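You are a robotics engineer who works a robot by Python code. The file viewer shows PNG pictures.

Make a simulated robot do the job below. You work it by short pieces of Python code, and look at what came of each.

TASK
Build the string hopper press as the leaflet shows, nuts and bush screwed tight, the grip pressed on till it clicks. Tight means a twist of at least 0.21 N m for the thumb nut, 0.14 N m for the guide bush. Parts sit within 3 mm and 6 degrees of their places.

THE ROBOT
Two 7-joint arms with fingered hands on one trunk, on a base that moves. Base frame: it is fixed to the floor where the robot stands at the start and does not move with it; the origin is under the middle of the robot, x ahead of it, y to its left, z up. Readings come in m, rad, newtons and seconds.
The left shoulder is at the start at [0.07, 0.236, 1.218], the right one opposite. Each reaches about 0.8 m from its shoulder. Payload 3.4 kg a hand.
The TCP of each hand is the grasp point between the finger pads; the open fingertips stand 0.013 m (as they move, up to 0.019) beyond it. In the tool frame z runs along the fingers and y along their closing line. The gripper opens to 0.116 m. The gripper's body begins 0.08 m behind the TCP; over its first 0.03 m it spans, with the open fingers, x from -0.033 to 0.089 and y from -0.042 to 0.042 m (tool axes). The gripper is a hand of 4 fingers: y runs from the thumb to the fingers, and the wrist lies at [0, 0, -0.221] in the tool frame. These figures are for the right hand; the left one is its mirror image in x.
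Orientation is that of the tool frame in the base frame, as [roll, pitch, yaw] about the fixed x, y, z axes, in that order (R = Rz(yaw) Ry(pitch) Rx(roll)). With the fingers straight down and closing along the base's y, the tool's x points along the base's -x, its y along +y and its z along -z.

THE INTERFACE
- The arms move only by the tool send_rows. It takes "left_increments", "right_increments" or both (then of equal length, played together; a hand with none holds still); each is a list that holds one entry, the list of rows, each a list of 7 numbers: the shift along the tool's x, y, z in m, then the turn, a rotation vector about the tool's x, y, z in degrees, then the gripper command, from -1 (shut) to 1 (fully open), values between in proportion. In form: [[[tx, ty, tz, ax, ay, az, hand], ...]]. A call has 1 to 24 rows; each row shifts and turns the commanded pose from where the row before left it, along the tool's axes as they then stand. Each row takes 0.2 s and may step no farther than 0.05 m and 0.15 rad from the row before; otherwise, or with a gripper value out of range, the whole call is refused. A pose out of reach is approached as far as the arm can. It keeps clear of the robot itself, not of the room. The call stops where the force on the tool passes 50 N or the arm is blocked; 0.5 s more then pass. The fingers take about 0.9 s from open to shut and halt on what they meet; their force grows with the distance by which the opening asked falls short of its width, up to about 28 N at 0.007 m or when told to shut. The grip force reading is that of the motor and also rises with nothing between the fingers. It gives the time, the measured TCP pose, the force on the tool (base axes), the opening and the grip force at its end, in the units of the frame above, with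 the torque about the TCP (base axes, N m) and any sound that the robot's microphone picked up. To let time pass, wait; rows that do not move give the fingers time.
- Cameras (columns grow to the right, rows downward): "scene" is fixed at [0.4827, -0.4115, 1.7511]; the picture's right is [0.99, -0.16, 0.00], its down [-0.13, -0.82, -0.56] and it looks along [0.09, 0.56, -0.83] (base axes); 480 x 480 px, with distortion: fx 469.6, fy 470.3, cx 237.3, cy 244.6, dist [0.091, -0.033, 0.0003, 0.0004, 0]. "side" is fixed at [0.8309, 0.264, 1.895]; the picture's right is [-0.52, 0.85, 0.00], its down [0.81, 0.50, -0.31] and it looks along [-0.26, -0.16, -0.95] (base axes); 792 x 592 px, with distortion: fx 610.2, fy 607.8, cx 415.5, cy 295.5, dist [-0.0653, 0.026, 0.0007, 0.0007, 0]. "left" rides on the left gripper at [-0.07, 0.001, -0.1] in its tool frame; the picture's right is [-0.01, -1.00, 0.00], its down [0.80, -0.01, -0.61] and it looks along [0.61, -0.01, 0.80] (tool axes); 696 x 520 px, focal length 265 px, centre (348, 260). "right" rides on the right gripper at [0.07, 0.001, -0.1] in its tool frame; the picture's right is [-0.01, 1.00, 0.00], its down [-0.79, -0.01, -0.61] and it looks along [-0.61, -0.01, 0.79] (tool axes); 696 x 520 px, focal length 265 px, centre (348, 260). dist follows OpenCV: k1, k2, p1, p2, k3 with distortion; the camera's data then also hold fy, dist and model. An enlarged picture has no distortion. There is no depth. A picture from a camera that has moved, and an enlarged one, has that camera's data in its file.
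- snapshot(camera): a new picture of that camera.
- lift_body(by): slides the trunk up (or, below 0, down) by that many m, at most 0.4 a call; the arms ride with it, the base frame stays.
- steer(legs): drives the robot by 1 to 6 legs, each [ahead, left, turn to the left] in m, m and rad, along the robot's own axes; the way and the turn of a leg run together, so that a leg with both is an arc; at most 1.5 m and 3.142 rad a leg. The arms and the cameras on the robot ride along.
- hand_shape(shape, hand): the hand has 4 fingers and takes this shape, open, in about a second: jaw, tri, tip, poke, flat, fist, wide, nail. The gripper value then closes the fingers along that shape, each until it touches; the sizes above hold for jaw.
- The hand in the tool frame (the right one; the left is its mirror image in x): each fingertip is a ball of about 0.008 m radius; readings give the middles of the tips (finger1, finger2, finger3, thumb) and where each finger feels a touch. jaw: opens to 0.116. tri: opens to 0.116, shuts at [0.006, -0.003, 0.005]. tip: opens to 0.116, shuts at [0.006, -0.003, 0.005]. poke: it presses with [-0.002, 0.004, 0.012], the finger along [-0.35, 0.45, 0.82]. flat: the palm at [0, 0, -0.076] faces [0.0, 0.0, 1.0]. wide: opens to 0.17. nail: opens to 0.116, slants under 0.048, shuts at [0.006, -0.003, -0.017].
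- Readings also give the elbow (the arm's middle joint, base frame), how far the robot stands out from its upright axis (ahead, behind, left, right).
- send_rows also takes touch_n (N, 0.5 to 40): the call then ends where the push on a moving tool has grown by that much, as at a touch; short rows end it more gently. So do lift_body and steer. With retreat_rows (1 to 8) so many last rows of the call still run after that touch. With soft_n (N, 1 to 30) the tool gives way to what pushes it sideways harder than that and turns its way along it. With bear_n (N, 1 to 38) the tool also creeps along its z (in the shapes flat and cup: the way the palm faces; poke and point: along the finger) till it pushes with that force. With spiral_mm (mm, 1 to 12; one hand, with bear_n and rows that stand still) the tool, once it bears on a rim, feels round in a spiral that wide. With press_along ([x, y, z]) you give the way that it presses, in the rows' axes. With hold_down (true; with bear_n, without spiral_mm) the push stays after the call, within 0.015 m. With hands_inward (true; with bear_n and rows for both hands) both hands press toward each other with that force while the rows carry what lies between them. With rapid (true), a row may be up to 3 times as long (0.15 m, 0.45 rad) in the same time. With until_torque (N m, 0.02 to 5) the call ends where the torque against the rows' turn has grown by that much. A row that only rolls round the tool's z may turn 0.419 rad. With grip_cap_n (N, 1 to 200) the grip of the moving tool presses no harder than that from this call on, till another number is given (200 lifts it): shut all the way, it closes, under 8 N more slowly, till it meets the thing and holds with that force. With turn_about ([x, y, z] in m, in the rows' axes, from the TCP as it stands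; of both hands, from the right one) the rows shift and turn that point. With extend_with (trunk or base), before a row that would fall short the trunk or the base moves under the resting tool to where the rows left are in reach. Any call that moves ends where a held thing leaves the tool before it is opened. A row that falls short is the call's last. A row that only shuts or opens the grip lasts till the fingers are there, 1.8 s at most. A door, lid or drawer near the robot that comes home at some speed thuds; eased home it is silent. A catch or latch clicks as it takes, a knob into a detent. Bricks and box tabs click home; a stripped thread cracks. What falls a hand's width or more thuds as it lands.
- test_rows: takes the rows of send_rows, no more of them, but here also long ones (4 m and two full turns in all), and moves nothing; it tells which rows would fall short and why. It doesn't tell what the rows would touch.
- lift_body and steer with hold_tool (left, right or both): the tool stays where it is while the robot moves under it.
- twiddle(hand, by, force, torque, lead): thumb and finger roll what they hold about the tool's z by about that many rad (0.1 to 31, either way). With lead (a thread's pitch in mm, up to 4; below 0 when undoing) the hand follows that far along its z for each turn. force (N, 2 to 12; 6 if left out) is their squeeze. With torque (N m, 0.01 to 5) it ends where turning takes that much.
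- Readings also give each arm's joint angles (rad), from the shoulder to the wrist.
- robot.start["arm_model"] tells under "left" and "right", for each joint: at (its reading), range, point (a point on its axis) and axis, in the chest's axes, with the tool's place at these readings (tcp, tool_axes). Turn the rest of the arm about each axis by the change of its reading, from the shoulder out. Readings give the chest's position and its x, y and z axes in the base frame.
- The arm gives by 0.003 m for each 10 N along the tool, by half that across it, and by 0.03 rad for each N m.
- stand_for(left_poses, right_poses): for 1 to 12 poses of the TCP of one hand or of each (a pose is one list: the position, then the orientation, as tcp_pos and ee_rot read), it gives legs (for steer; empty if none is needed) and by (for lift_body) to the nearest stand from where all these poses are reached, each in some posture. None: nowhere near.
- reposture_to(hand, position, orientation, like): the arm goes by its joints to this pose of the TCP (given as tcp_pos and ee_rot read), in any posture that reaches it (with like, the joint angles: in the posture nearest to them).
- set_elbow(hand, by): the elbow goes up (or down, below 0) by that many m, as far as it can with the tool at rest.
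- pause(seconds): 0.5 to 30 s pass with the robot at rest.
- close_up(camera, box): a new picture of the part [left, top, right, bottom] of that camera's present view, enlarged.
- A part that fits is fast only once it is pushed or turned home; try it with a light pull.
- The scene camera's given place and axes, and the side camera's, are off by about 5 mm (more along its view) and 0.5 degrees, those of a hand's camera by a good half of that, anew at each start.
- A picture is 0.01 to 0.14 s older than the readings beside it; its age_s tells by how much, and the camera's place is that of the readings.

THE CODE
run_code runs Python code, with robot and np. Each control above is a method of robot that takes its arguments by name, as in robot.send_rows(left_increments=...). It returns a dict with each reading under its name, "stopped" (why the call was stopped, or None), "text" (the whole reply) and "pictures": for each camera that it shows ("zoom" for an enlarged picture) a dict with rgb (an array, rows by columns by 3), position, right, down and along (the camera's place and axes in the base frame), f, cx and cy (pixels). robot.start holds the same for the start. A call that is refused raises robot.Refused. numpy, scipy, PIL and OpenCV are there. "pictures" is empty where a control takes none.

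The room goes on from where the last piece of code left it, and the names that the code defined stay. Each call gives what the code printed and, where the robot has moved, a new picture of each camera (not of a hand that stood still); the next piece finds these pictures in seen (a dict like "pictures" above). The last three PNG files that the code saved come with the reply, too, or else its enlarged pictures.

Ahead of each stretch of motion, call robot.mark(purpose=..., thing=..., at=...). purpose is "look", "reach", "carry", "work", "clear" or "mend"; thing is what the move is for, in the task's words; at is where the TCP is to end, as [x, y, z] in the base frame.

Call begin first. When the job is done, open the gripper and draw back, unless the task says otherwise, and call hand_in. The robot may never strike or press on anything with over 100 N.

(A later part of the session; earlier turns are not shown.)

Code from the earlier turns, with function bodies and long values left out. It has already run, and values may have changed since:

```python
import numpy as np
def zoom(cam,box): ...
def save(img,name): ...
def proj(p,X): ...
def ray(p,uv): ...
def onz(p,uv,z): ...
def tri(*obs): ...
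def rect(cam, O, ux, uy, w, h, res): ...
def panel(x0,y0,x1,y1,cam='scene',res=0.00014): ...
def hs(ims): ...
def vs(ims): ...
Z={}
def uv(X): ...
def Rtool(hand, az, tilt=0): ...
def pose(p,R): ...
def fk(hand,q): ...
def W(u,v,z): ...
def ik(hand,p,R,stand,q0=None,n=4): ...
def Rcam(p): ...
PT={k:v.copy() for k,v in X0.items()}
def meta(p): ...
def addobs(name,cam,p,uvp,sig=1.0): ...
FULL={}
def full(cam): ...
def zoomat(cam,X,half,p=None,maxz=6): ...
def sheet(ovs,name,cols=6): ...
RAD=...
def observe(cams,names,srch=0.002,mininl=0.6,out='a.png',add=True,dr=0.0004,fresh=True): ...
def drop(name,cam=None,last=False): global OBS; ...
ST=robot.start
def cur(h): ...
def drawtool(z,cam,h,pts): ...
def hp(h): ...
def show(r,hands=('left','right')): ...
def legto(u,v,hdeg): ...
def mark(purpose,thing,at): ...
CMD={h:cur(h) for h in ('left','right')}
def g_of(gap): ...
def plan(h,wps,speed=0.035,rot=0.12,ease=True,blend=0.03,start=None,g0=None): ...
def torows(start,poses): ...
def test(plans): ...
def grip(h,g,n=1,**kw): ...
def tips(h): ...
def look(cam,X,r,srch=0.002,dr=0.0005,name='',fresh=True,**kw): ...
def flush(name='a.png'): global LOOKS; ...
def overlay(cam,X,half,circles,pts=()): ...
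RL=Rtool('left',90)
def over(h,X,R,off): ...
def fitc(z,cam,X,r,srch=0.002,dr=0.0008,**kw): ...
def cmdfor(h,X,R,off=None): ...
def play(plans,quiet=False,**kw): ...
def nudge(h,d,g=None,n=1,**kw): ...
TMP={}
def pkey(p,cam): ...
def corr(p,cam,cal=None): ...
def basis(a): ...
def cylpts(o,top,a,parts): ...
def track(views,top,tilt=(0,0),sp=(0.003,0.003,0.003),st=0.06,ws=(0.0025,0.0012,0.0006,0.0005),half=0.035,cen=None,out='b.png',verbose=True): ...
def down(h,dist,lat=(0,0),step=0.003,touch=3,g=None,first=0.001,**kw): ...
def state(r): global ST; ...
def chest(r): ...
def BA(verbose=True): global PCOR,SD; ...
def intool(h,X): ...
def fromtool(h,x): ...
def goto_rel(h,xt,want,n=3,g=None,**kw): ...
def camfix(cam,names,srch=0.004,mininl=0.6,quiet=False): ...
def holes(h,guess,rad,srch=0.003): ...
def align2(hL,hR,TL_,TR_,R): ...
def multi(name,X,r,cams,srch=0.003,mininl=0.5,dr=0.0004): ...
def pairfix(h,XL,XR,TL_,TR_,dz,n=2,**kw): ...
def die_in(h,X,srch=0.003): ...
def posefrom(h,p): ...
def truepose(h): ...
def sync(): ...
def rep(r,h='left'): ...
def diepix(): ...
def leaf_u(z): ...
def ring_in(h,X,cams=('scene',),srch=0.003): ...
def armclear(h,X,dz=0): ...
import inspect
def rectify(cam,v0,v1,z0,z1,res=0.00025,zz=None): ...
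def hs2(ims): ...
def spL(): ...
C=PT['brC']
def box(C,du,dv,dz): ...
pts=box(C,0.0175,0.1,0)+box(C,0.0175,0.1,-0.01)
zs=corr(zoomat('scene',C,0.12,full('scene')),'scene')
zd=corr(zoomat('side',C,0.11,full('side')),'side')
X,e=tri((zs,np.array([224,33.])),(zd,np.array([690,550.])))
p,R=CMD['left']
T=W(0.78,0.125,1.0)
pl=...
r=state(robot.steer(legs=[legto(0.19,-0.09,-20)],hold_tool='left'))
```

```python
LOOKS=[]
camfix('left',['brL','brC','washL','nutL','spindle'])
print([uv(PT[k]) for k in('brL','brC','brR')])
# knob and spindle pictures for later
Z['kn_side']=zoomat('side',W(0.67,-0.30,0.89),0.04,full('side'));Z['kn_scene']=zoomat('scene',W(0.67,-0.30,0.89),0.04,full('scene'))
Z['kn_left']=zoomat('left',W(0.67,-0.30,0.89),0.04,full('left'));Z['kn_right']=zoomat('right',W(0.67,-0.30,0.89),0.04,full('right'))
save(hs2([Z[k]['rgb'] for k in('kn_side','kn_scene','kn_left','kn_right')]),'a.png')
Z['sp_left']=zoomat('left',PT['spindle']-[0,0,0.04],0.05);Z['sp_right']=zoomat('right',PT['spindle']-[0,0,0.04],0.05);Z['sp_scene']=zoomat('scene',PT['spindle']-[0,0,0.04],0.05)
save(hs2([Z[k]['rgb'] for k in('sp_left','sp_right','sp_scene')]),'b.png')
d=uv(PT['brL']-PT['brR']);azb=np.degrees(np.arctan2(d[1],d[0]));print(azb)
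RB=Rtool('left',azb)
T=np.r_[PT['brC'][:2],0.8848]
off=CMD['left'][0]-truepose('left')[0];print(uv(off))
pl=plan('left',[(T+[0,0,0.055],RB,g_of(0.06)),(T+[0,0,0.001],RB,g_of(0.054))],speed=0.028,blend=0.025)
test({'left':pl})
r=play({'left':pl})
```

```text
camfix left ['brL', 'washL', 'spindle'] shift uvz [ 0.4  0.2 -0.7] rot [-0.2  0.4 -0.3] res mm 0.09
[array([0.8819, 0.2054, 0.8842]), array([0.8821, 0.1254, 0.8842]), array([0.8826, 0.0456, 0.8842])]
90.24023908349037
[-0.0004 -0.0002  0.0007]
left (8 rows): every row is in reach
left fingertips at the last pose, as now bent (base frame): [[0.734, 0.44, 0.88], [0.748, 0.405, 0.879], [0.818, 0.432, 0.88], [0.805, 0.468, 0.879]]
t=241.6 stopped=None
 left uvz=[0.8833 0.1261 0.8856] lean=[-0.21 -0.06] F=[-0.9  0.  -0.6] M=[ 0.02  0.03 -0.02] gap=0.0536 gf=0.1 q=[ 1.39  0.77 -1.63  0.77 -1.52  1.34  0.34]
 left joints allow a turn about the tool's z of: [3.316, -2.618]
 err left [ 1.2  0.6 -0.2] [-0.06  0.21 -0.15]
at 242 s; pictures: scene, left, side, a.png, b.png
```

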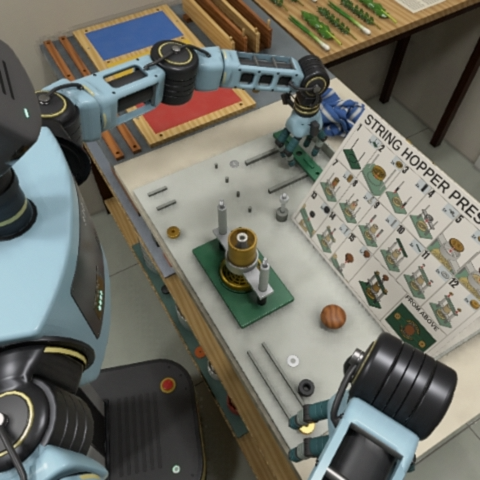

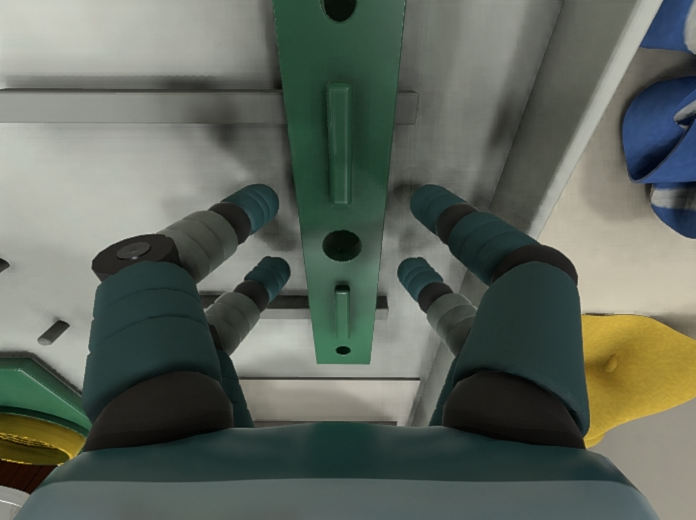

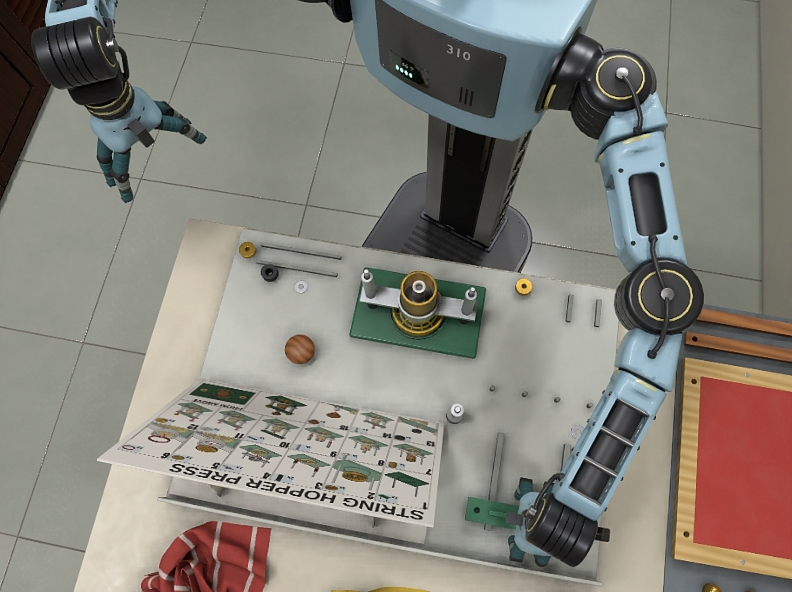

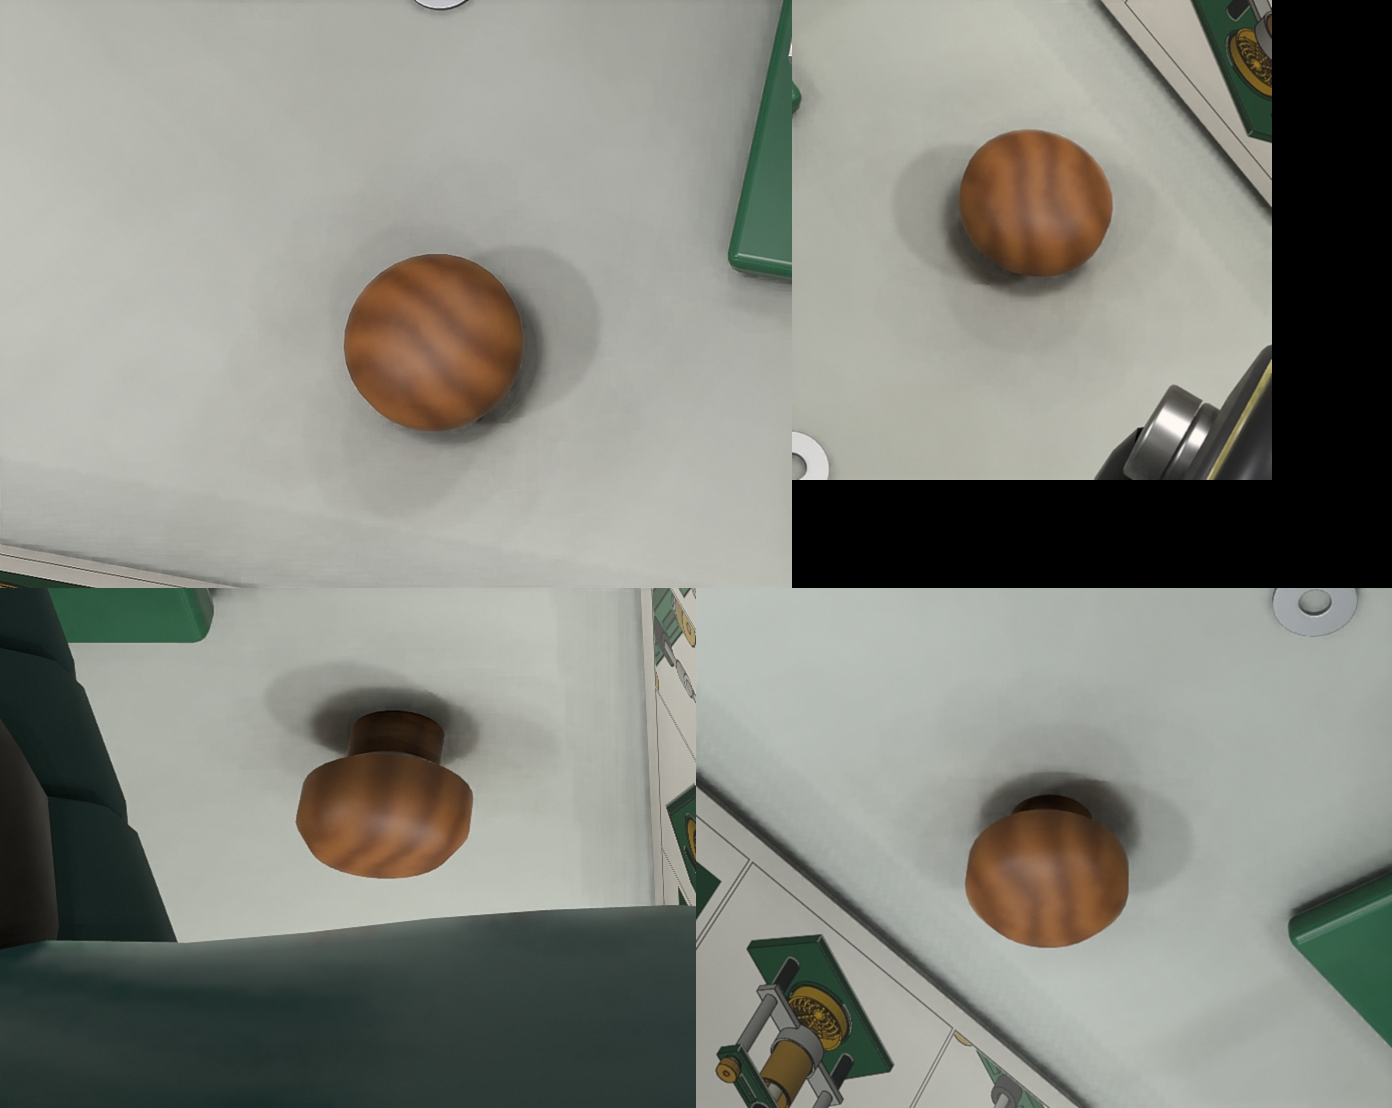

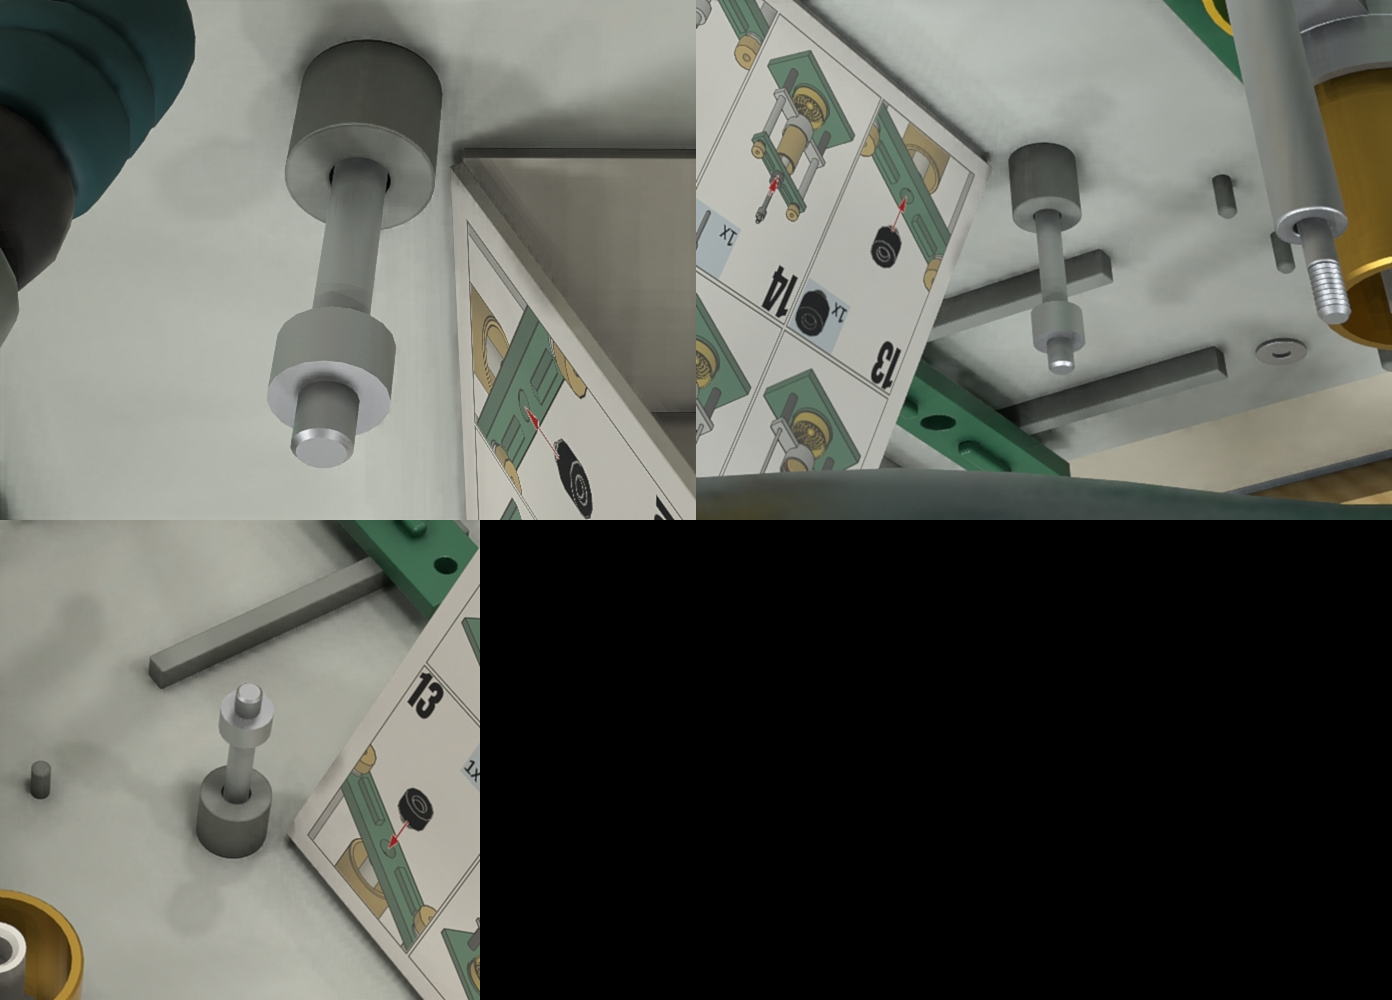

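```python
LOOKS=[]
camfix('left',['brL','brC','brR'])
for k in('brL','brC','brR'): print(k,intool('left',PT[k]))
flush()
print(ST['left_fingertips'])
```

```text
camfix left ['brC', 'brR'] shift uvz [-0.2 -0.3  1.1] rot [-0.4 -0.2  0.3] res mm 0.07
brL [-0.0795  0.001   0.0029]
brC [0.0005 0.001  0.0029]
brR [0.0804 0.0008 0.0029]
[[-0.019, 0.0343, 0.0042], [0.0193, 0.0346, 0.0051], [0.0186, -0.0342, 0.0054], [-0.0191, -0.0347, 0.0047]]
at 242 s; pictures: a.png
```

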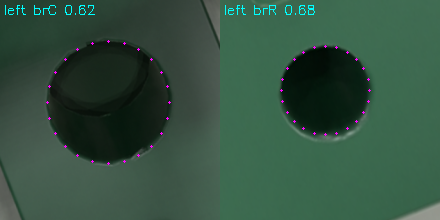

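```python
r=nudge('left',W(-0.0008,0,-0.003),g=g_of(0.044),quiet=True,grip_cap_n=20)
r=grip('left',-1,grip_cap_n=20)
LOOKS=[]
camfix('left',['brL','brC','brR'])
for k in('brL','brC','brR'): print(k,intool('left',PT[k]))
o=holes('left',{k:PT[k] for k in('brL','brC','brR')},RAD)
flush()
print(ST['left_fingertips'])
```

```text
t=243.5 stopped=None
 left uvz=[0.882  0.1253 0.8818] lean=[-0.26 -0.06] F=[-0.9 -0.3  0.1] M=[ 0.03 -0.02  0.  ] gap=0.0334 gf=20.0 q=[ 1.38  0.77 -1.63  0.78 -1.53  1.34  0.35]
 left_mean force: [0.11, 0.07, -0.21]
 left_touch: [[-0.0196, 0.0195, 0.0042], [0.0179, 0.019, 0.0039], [0.0186, -0.0182, 0.0029], [-0.0186, -0.0172, 0.0023]]
 right_mean force: [0.17, -0.07, -0.09]
 left joints allow a turn about the tool's z of: [3.316, -2.618]
 err left [-0.  -0.4 -2.7] [-0.07  0.1  -0.09]
camfix left ['brC', 'brR'] shift uvz [ 0.1 -0.3 -0.2] rot [ 0.1 -0.6  0.8] res mm 1.13
brL [-0.0801  0.0002 -0.0003]
brC [-0.0001  0.0001 -0.0004]
brR [ 0.0798 -0.0001 -0.0004]
Traceback (most recent call last):
  File "code23", line 4, in look
    z=zoomat(cam,X,r+srch+0.003);Xc,rr,inl,px,ov=fitc(z,cam,X,r,srch,dr,**kw)
                                                 ~~~~^^^^^^^^^^^^^^^^^^^^^^^^
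  File "code30", line 7, in fitc
    pc=corr(z,cam);d=(np.array(X)-pc['position'])@pc['along'];mmpx=d/pc['f']
  File "code34", line 5, in corr
    c=(CAL[cam] if cal is None else cal)+TMP.get(pkey(p,cam),0)
                                                 ~~~~^^^^^^^
  File "code34", line 3, in pkey
    def pkey(p,cam): return (cam,)+tuple(np.round(p['position'],5))+tuple(np.round(p['along'],4))
                                                  ~^^^^^^^^^^^^
TypeError: 'NoneType' object is not subscriptable
at 244 s; pictures: scene, left, side, 1370_zoom.png, 1371_zoom.png
```

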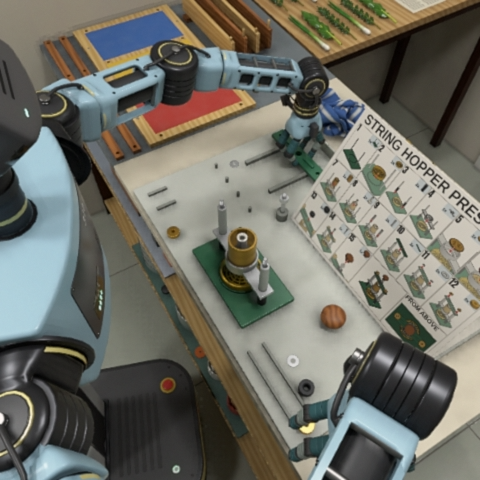

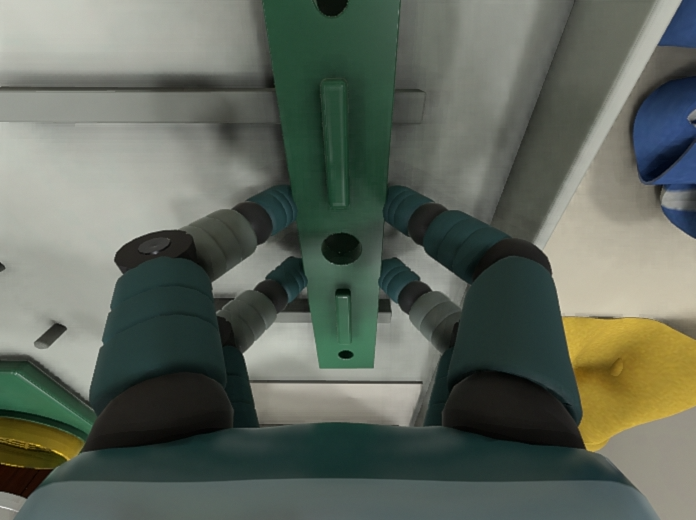

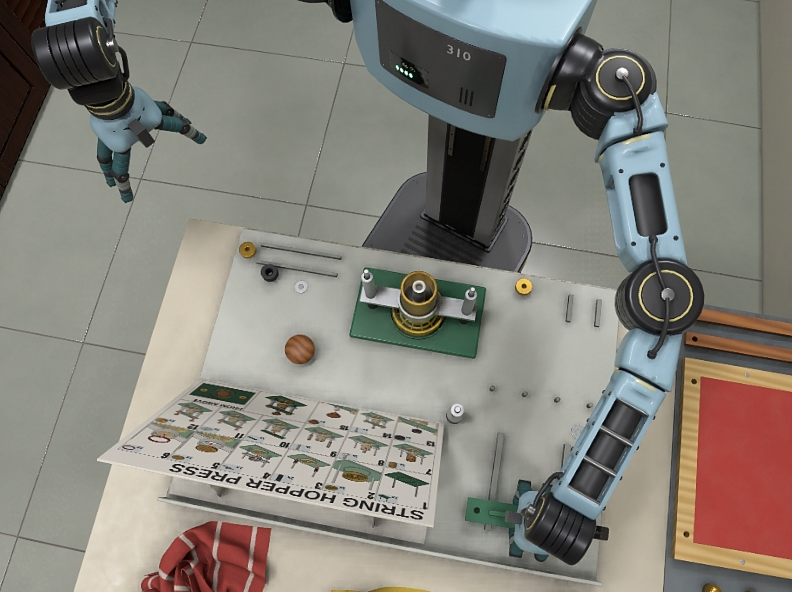

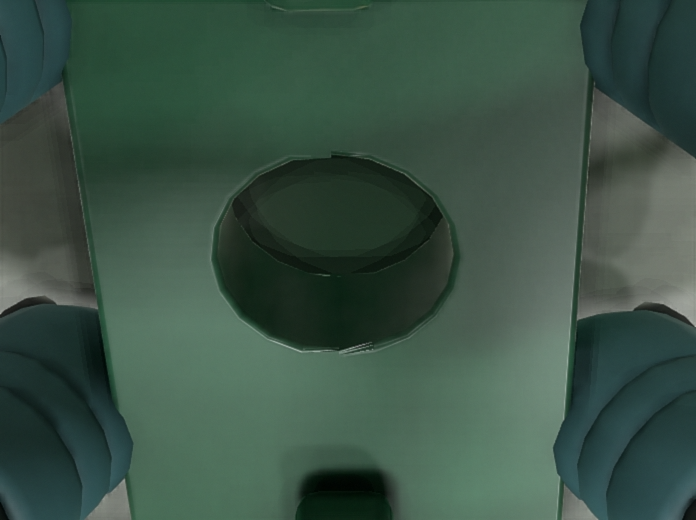

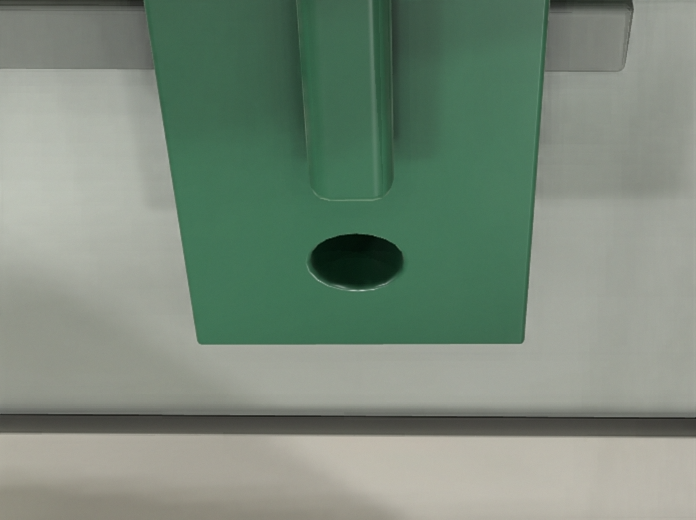

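```python
TMP.pop(pkey(FULL['left'],'left'),None)
o=holes('left',{k:PT[k] for k in('brC','brR')},RAD)
bC=intool('left',o['brC'][0]);bR=intool('left',o['brR'][0]);e=bR-bC;yaw=np.degrees(np.arctan2(e[1],e[0]));print(bC,bR,yaw)
d=uv(PT['rodL']-PT['rodR']);azr=np.degrees(np.arctan2(d[1],d[0]));print(azr)
def azof(R,e):
    w=uv(R@(-e));return np.degrees(np.arctan2(w[1],w[0]))
RBr=Rtool('left',90+azr-azof(RL,e));print(azof(RBr,e))
MID=(PT['rodL']+PT['rodR'])/2
T=MID+[0,0,0.0095+0.008]-RBr@bC
mark('carry','bridge',np.r_[MID[:2],1.0255]-RBr@bC)
p0,R0=CMD['left']
a=[(p0+[0,0,z],R0,-1) for z in (0.003,0.009,0.019)]
b=plan('left',[(p0+W(-0.02,0,0.075),R0,-1),(W(0.70,0.105,1.065),RBr,-1),(W(0.60,0.02,1.085),RBr,-1),(T+[0,0,0.02],RBr,-1),(T,RBr,-1)],speed=0.028,start=a[-1][:2],blend=0.05)
pl=a+b
for q in pl: print(uv(q[0]),end=' ')
test({'left':pl})
```

```text
brC [0.881  0.1256 0.8842] 8.81 0.61 tool [ 0.0001  0.0012 -0.0002]
  brR [0.8834 0.0454 0.8842] 4.82 0.62 tool [ 0.0802 -0.001  -0.0002]
[ 0.0001  0.0012 -0.0002] [ 0.0802 -0.001  -0.0002] -1.5635094514118002
90.28499411879586
90.28499411879585
[0.8822 0.1256 0.8871] [0.8822 0.1256 0.8931] [0.8822 0.1256 0.9031] [0.8776 0.1256 0.916 ] [0.8678 0.1255 0.9414] [0.8528 0.1243 0.9626] [0.8317 0.1217 0.979 ] [0.8089 0.1188 0.9939] [0.786  0.1159 1.0088] [0.7631 0.113  1.0238] [0.7403 0.1101 1.0387] [0.7178 0.105  1.052 ] [0.6958 0.0958 1.0623] [0.6745 0.0826 1.0696] [0.6537 0.0657 1.0743] [0.6332 0.048  1.0783] [0.6156 0.0286 1.0813] [0.6024 0.0066 1.0826] [ 0.5935 -0.018   1.0822] [ 0.5882 -0.0447  1.0804] [ 0.5832 -0.0716  1.0785] [ 0.5784 -0.0979  1.076 ] [ 0.5774 -0.1032  1.0632] [ 0.5774 -0.1032  1.0563] left (24 rows): every row is in reach
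left fingertips at the last pose, as now bent (base frame): [[0.545, 0.122, 1.048], [0.558, 0.086, 1.048], [0.602, 0.102, 1.05], [0.588, 0.138, 1.05]]
at 244 s; pictures: scene, side, 1373_zoom.png, 1374_zoom.png
```

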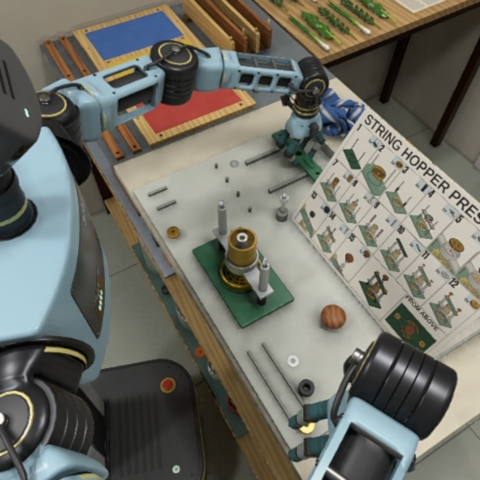

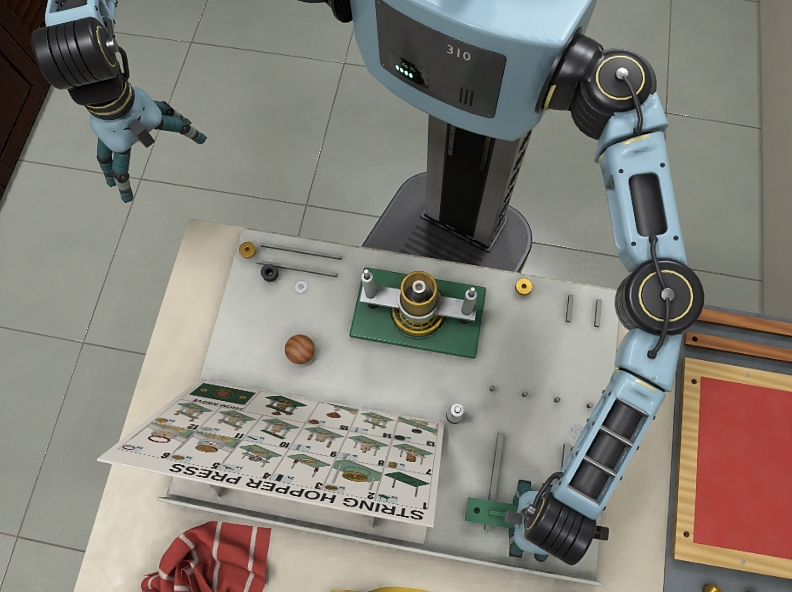

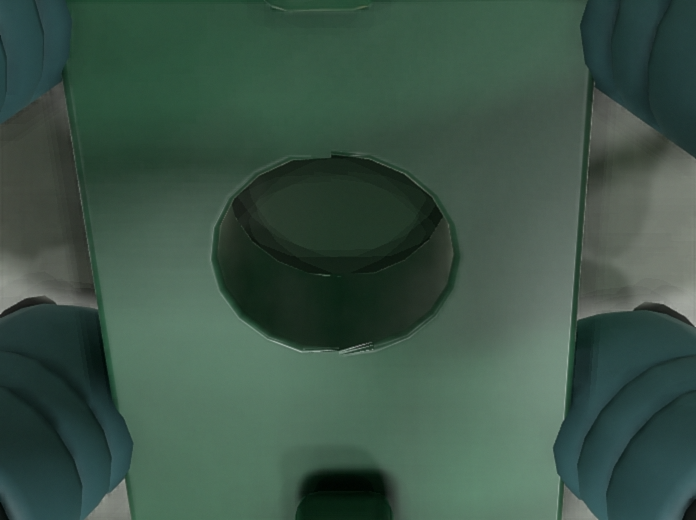

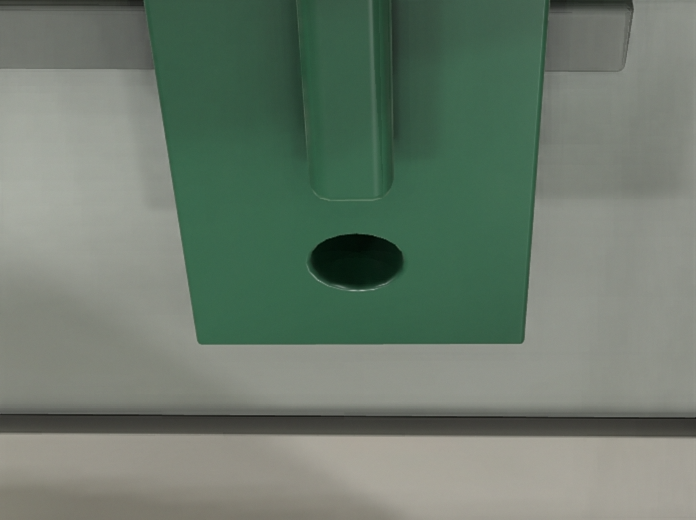

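```python
r=play({'left':pl})
LOOKS=[]
camfix('right',['nutR','bush','washR','spindle','nutL'])
bL=2*bC-bR
P={k:fromtool('left',x) for k,x in(('L',bL),('C',bC),('R',bR))}
for k in 'LR':
    X=multi('br'+k,P[k],0.0048,['side','scene','right','left'])
    print(k,'pred',uv(P[k]))
flush()
save(hs2([overlay(c,MID,0.11,[(P['L'],0.0048),(P['R'],0.0048),(PT['rodL'],0.003),(PT['rodR'],0.003)]) for c in('side','scene','right')]),'b.png')
```

```text
t=249.6 stopped=None
 left uvz=[ 0.5749 -0.1048  1.0517] lean=[0.09 0.17] F=[-0.3 -0.4 -1.7] M=[ 0.03 -0.    0.  ] gap=0.0334 gf=19.8 q=[ 1.75  0.78 -1.56  2.16 -1.39  1.62  1.71]
 left_touch: [[-0.0193, 0.0186, 0.0038], [0.0181, 0.0174, 0.0042], [0.0191, -0.0184, 0.0028], [-0.018, -0.017, 0.0027]]
 left joints allow a turn about the tool's z of: [4.712, -1.222]
 err left [-2.5 -1.6 -4.6] [ 0.17 -0.09  0.17]
camfix right ['nutR', 'washR', 'spindle'] shift uvz [ 1.9 -0.5  0.8] rot [-1.1 -1.   0.2] res mm 0.06
   brL side [ 0.5739 -0.0253  1.0525] 5.07 0.84
   brL scene [ 0.575  -0.0247  1.0525] 5.24 0.21
   brL right [ 0.5749 -0.0284  1.0525] 5.09 0
L pred [ 0.5737 -0.025   1.0525]
   brR side [ 0.5751 -0.1853  1.0524] 5.03 0.79
   brR scene [ 0.5762 -0.1845  1.0524] 4.87 0.92
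   brR right [ 0.5763 -0.1824  1.0524] 4.22 0.35
   brR left [ 0.575  -0.1858  1.0524] 4.96 0.7
  brR tri [ 0.5754 -0.185   1.0532] [0.0002, 0.0005, 0.0004]
R pred [ 0.575  -0.1853  1.0524]
at 250 s; pictures: scene, left, side, a.png, b.png
```

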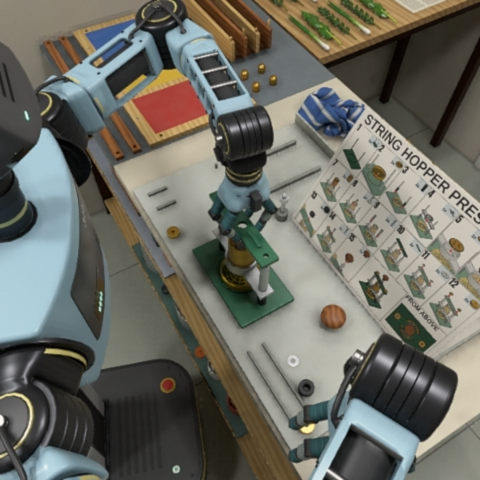

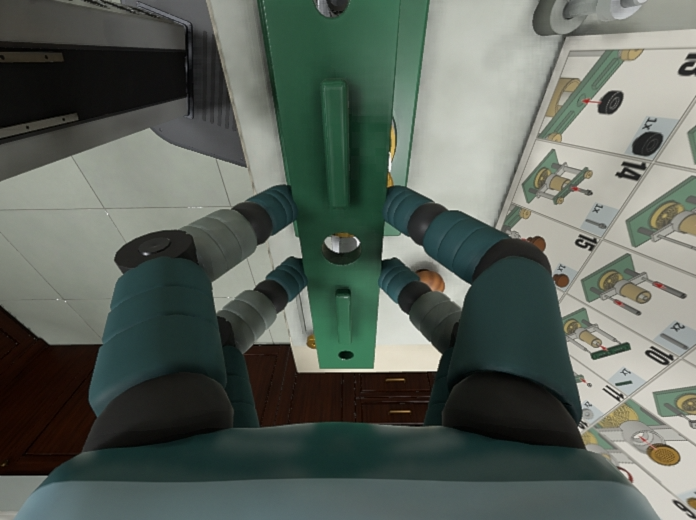

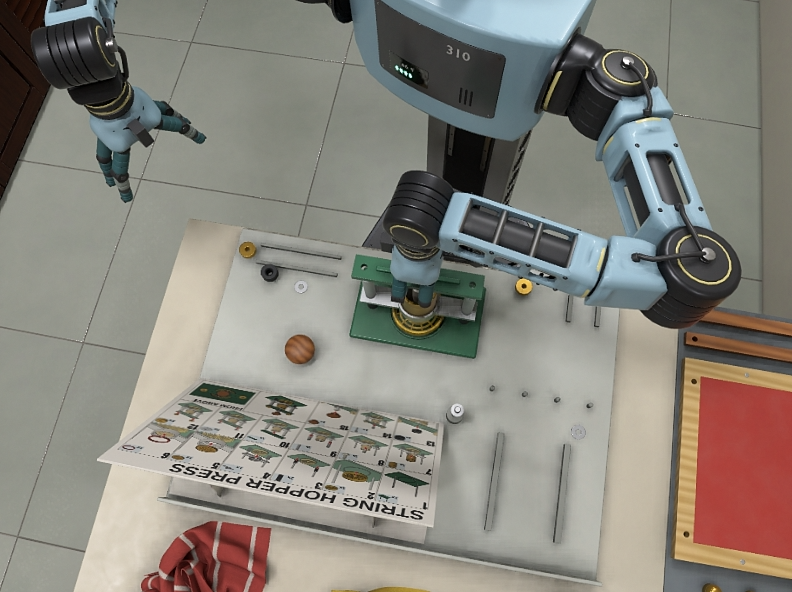

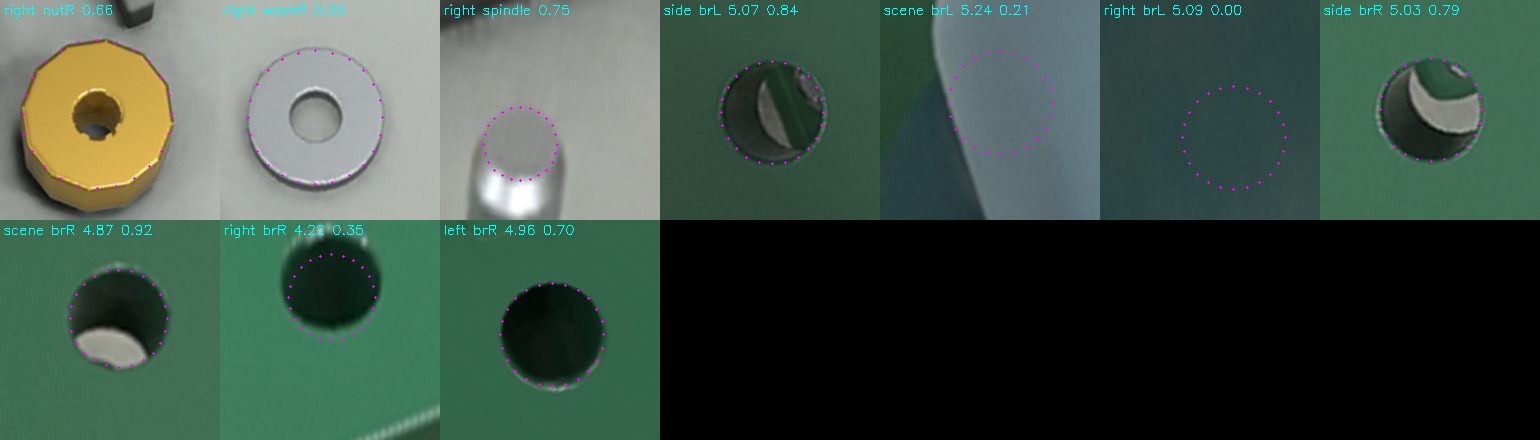

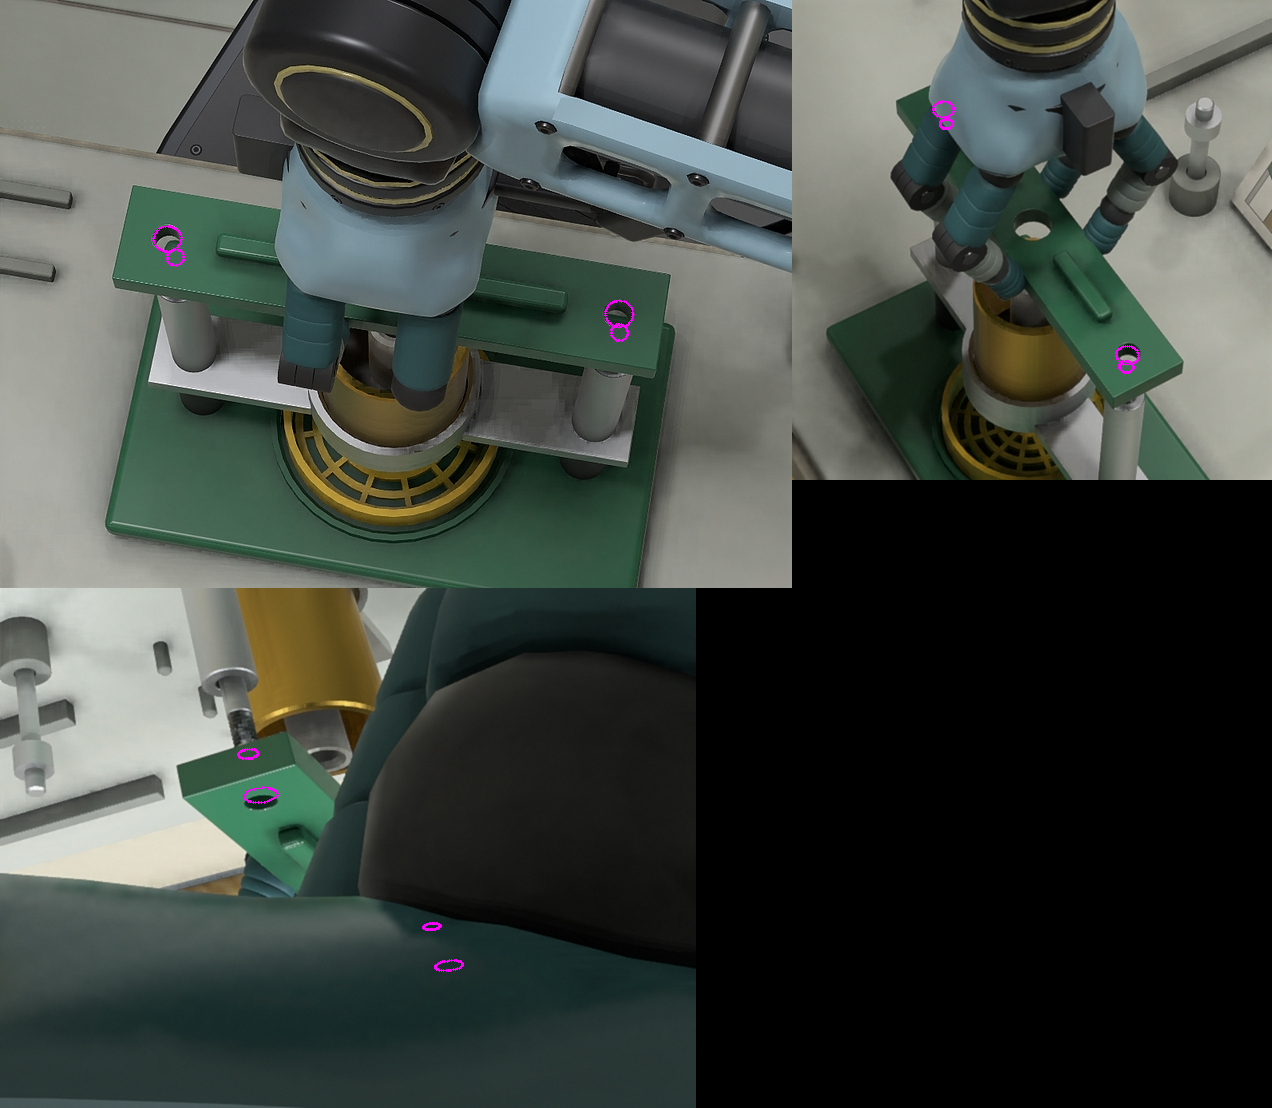

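```python
def brmeas(zg):
    global LOOKS
    LOOKS=[];full('left')
    P={k:fromtool('left',x) for k,x in(('L',bL),('R',bR))}
    XR=multi('brR',P['R'],0.005,['side','scene'])
    dz=XR[2]-P['R'][2]
    XL,rr,inl,o=look('side',P['L']+[0,0,dz],0.005,name='brL',srch=0.003)
    flush();print('dL',uv(XL-PT['rodL'])*1000,'dR',uv(XR-PT['rodR'])*1000,inl)
    return XL,XR
XL,XR=brmeas(0)
```

```text
   brR side [ 0.5751 -0.1853  1.0524] 5.01 0.79
   brR scene [ 0.5762 -0.1846  1.0524] 4.87 0.9
  brR tri [ 0.5756 -0.1852  1.0537] [0.0001, 0.0001]
dL [-1.476  -1.9663 14.7807] dR [-0.9775 -2.0645 14.7608] 0.8333333333333334
at 250 s; pictures: a.png
```

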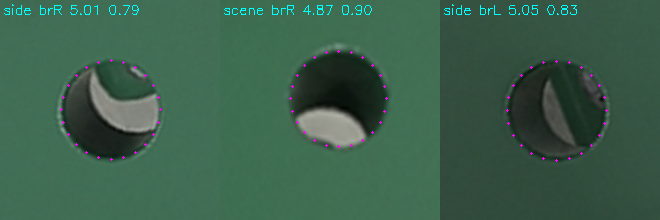

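```python
TL_=XL+(PT['rodL']-XL)*0.85;TR_=XR+(PT['rodR']-XR)*0.85
pairfix('left',XL,XR,TL_,TR_,-0.003,quiet=True)
XL,XR=brmeas(0)
```

```text
fix [ 1.0431  1.7115 -3.    ] -0.15169445085265573
   brR side [ 0.5767 -0.1832  1.0512] 4.98 0.82
   brR scene [ 0.5775 -0.1827  1.0512] 4.88 0.97
  brR tri [ 0.5771 -0.1831  1.0521] [0.0001, 0.0001]
dL [ 0.1597 -0.0115 13.3198] dR [ 0.4653  0.0451 13.0854] 0.8854166666666666
at 250 s; pictures: scene, side, a.png
```

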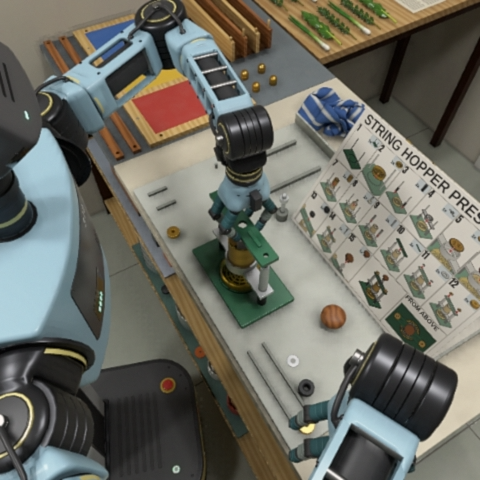

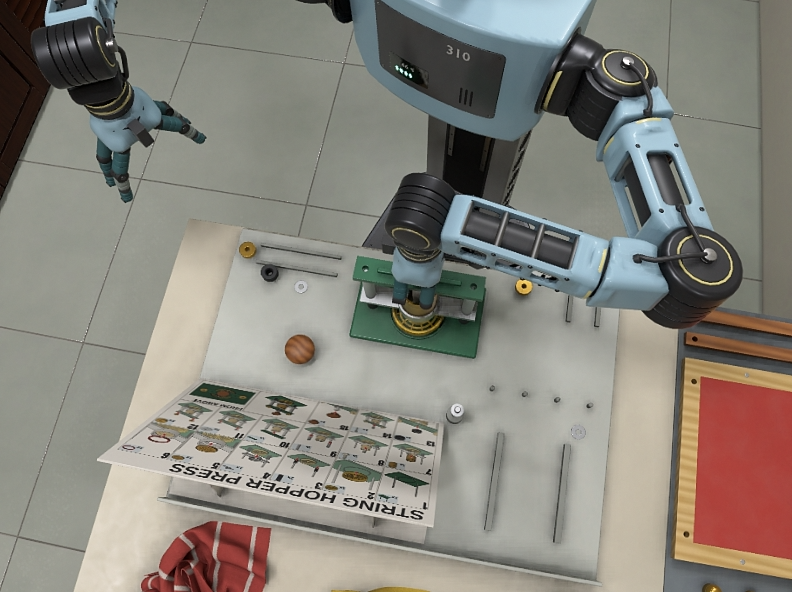

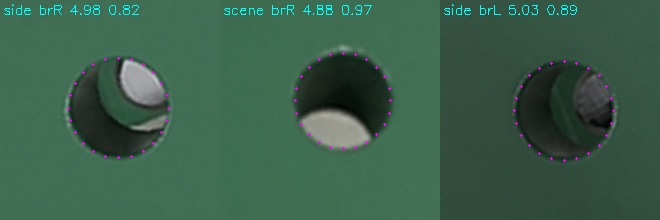

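```python
z0=CMD['left'][0][2]
r=down('left',0.029,lat=(-0.0002,0),step=0.003,touch=4)
print(z0-CMD['left'][0][2])
XL,XR=brmeas(0)
save(hs2([overlay(c,MID,0.11,[(PT['rodL'],0.003),(PT['rodR'],0.003)]) for c in('side','scene')]+[overlay('right',PT['rodR']-[0,0,0.02],0.03,[])]),'b.png')
```

```text
t=253.2 stopped=stopped in row 11 (left hand): the force on the tool changed by as much as was asked; the commanded pose now lies on the row's line, as far along as the tool got
 left uvz=[ 0.5761 -0.1014  1.024 ] lean=[0.09 0.17] F=[ 0.2 -0.5 -0.8] M=[ 0.02  0.02 -0.02] gap=0.0334 gf=20.2 q=[ 1.7   0.79 -1.6   2.18 -1.46  1.57  1.7 ]
 left_touch: [[-0.0185, 0.0192, 0.0037], [0.0177, 0.0177, 0.0043], [0.019, -0.0181, 0.0029], [-0.0181, -0.0168, 0.0029]]
 left joints allow a turn about the tool's z of: [4.712, -1.222]
 stopped in row 11 (left hand): the force on the tool changed by as much as was asked; the commanded pose now lies on the row's line, as far along as the tool got
 err left [-0.2  1.5  1.8] [ 0.05 -0.06  0.02]
0.026040230817786503
   brR side [ 0.5765 -0.1825  1.0252] 5.1 0.67
   brR scene [ 0.5776 -0.1819  1.0252] 4.35 0.57
  brR tri [ 0.577  -0.1824  1.0265] [0.0001, 0.0001]
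dL [ -2.6672   0.6139 -12.4262] dR [  0.4061   0.6875 -12.5207] 0.46875
at 253 s; pictures: scene, left, side, a.png, b.png
```

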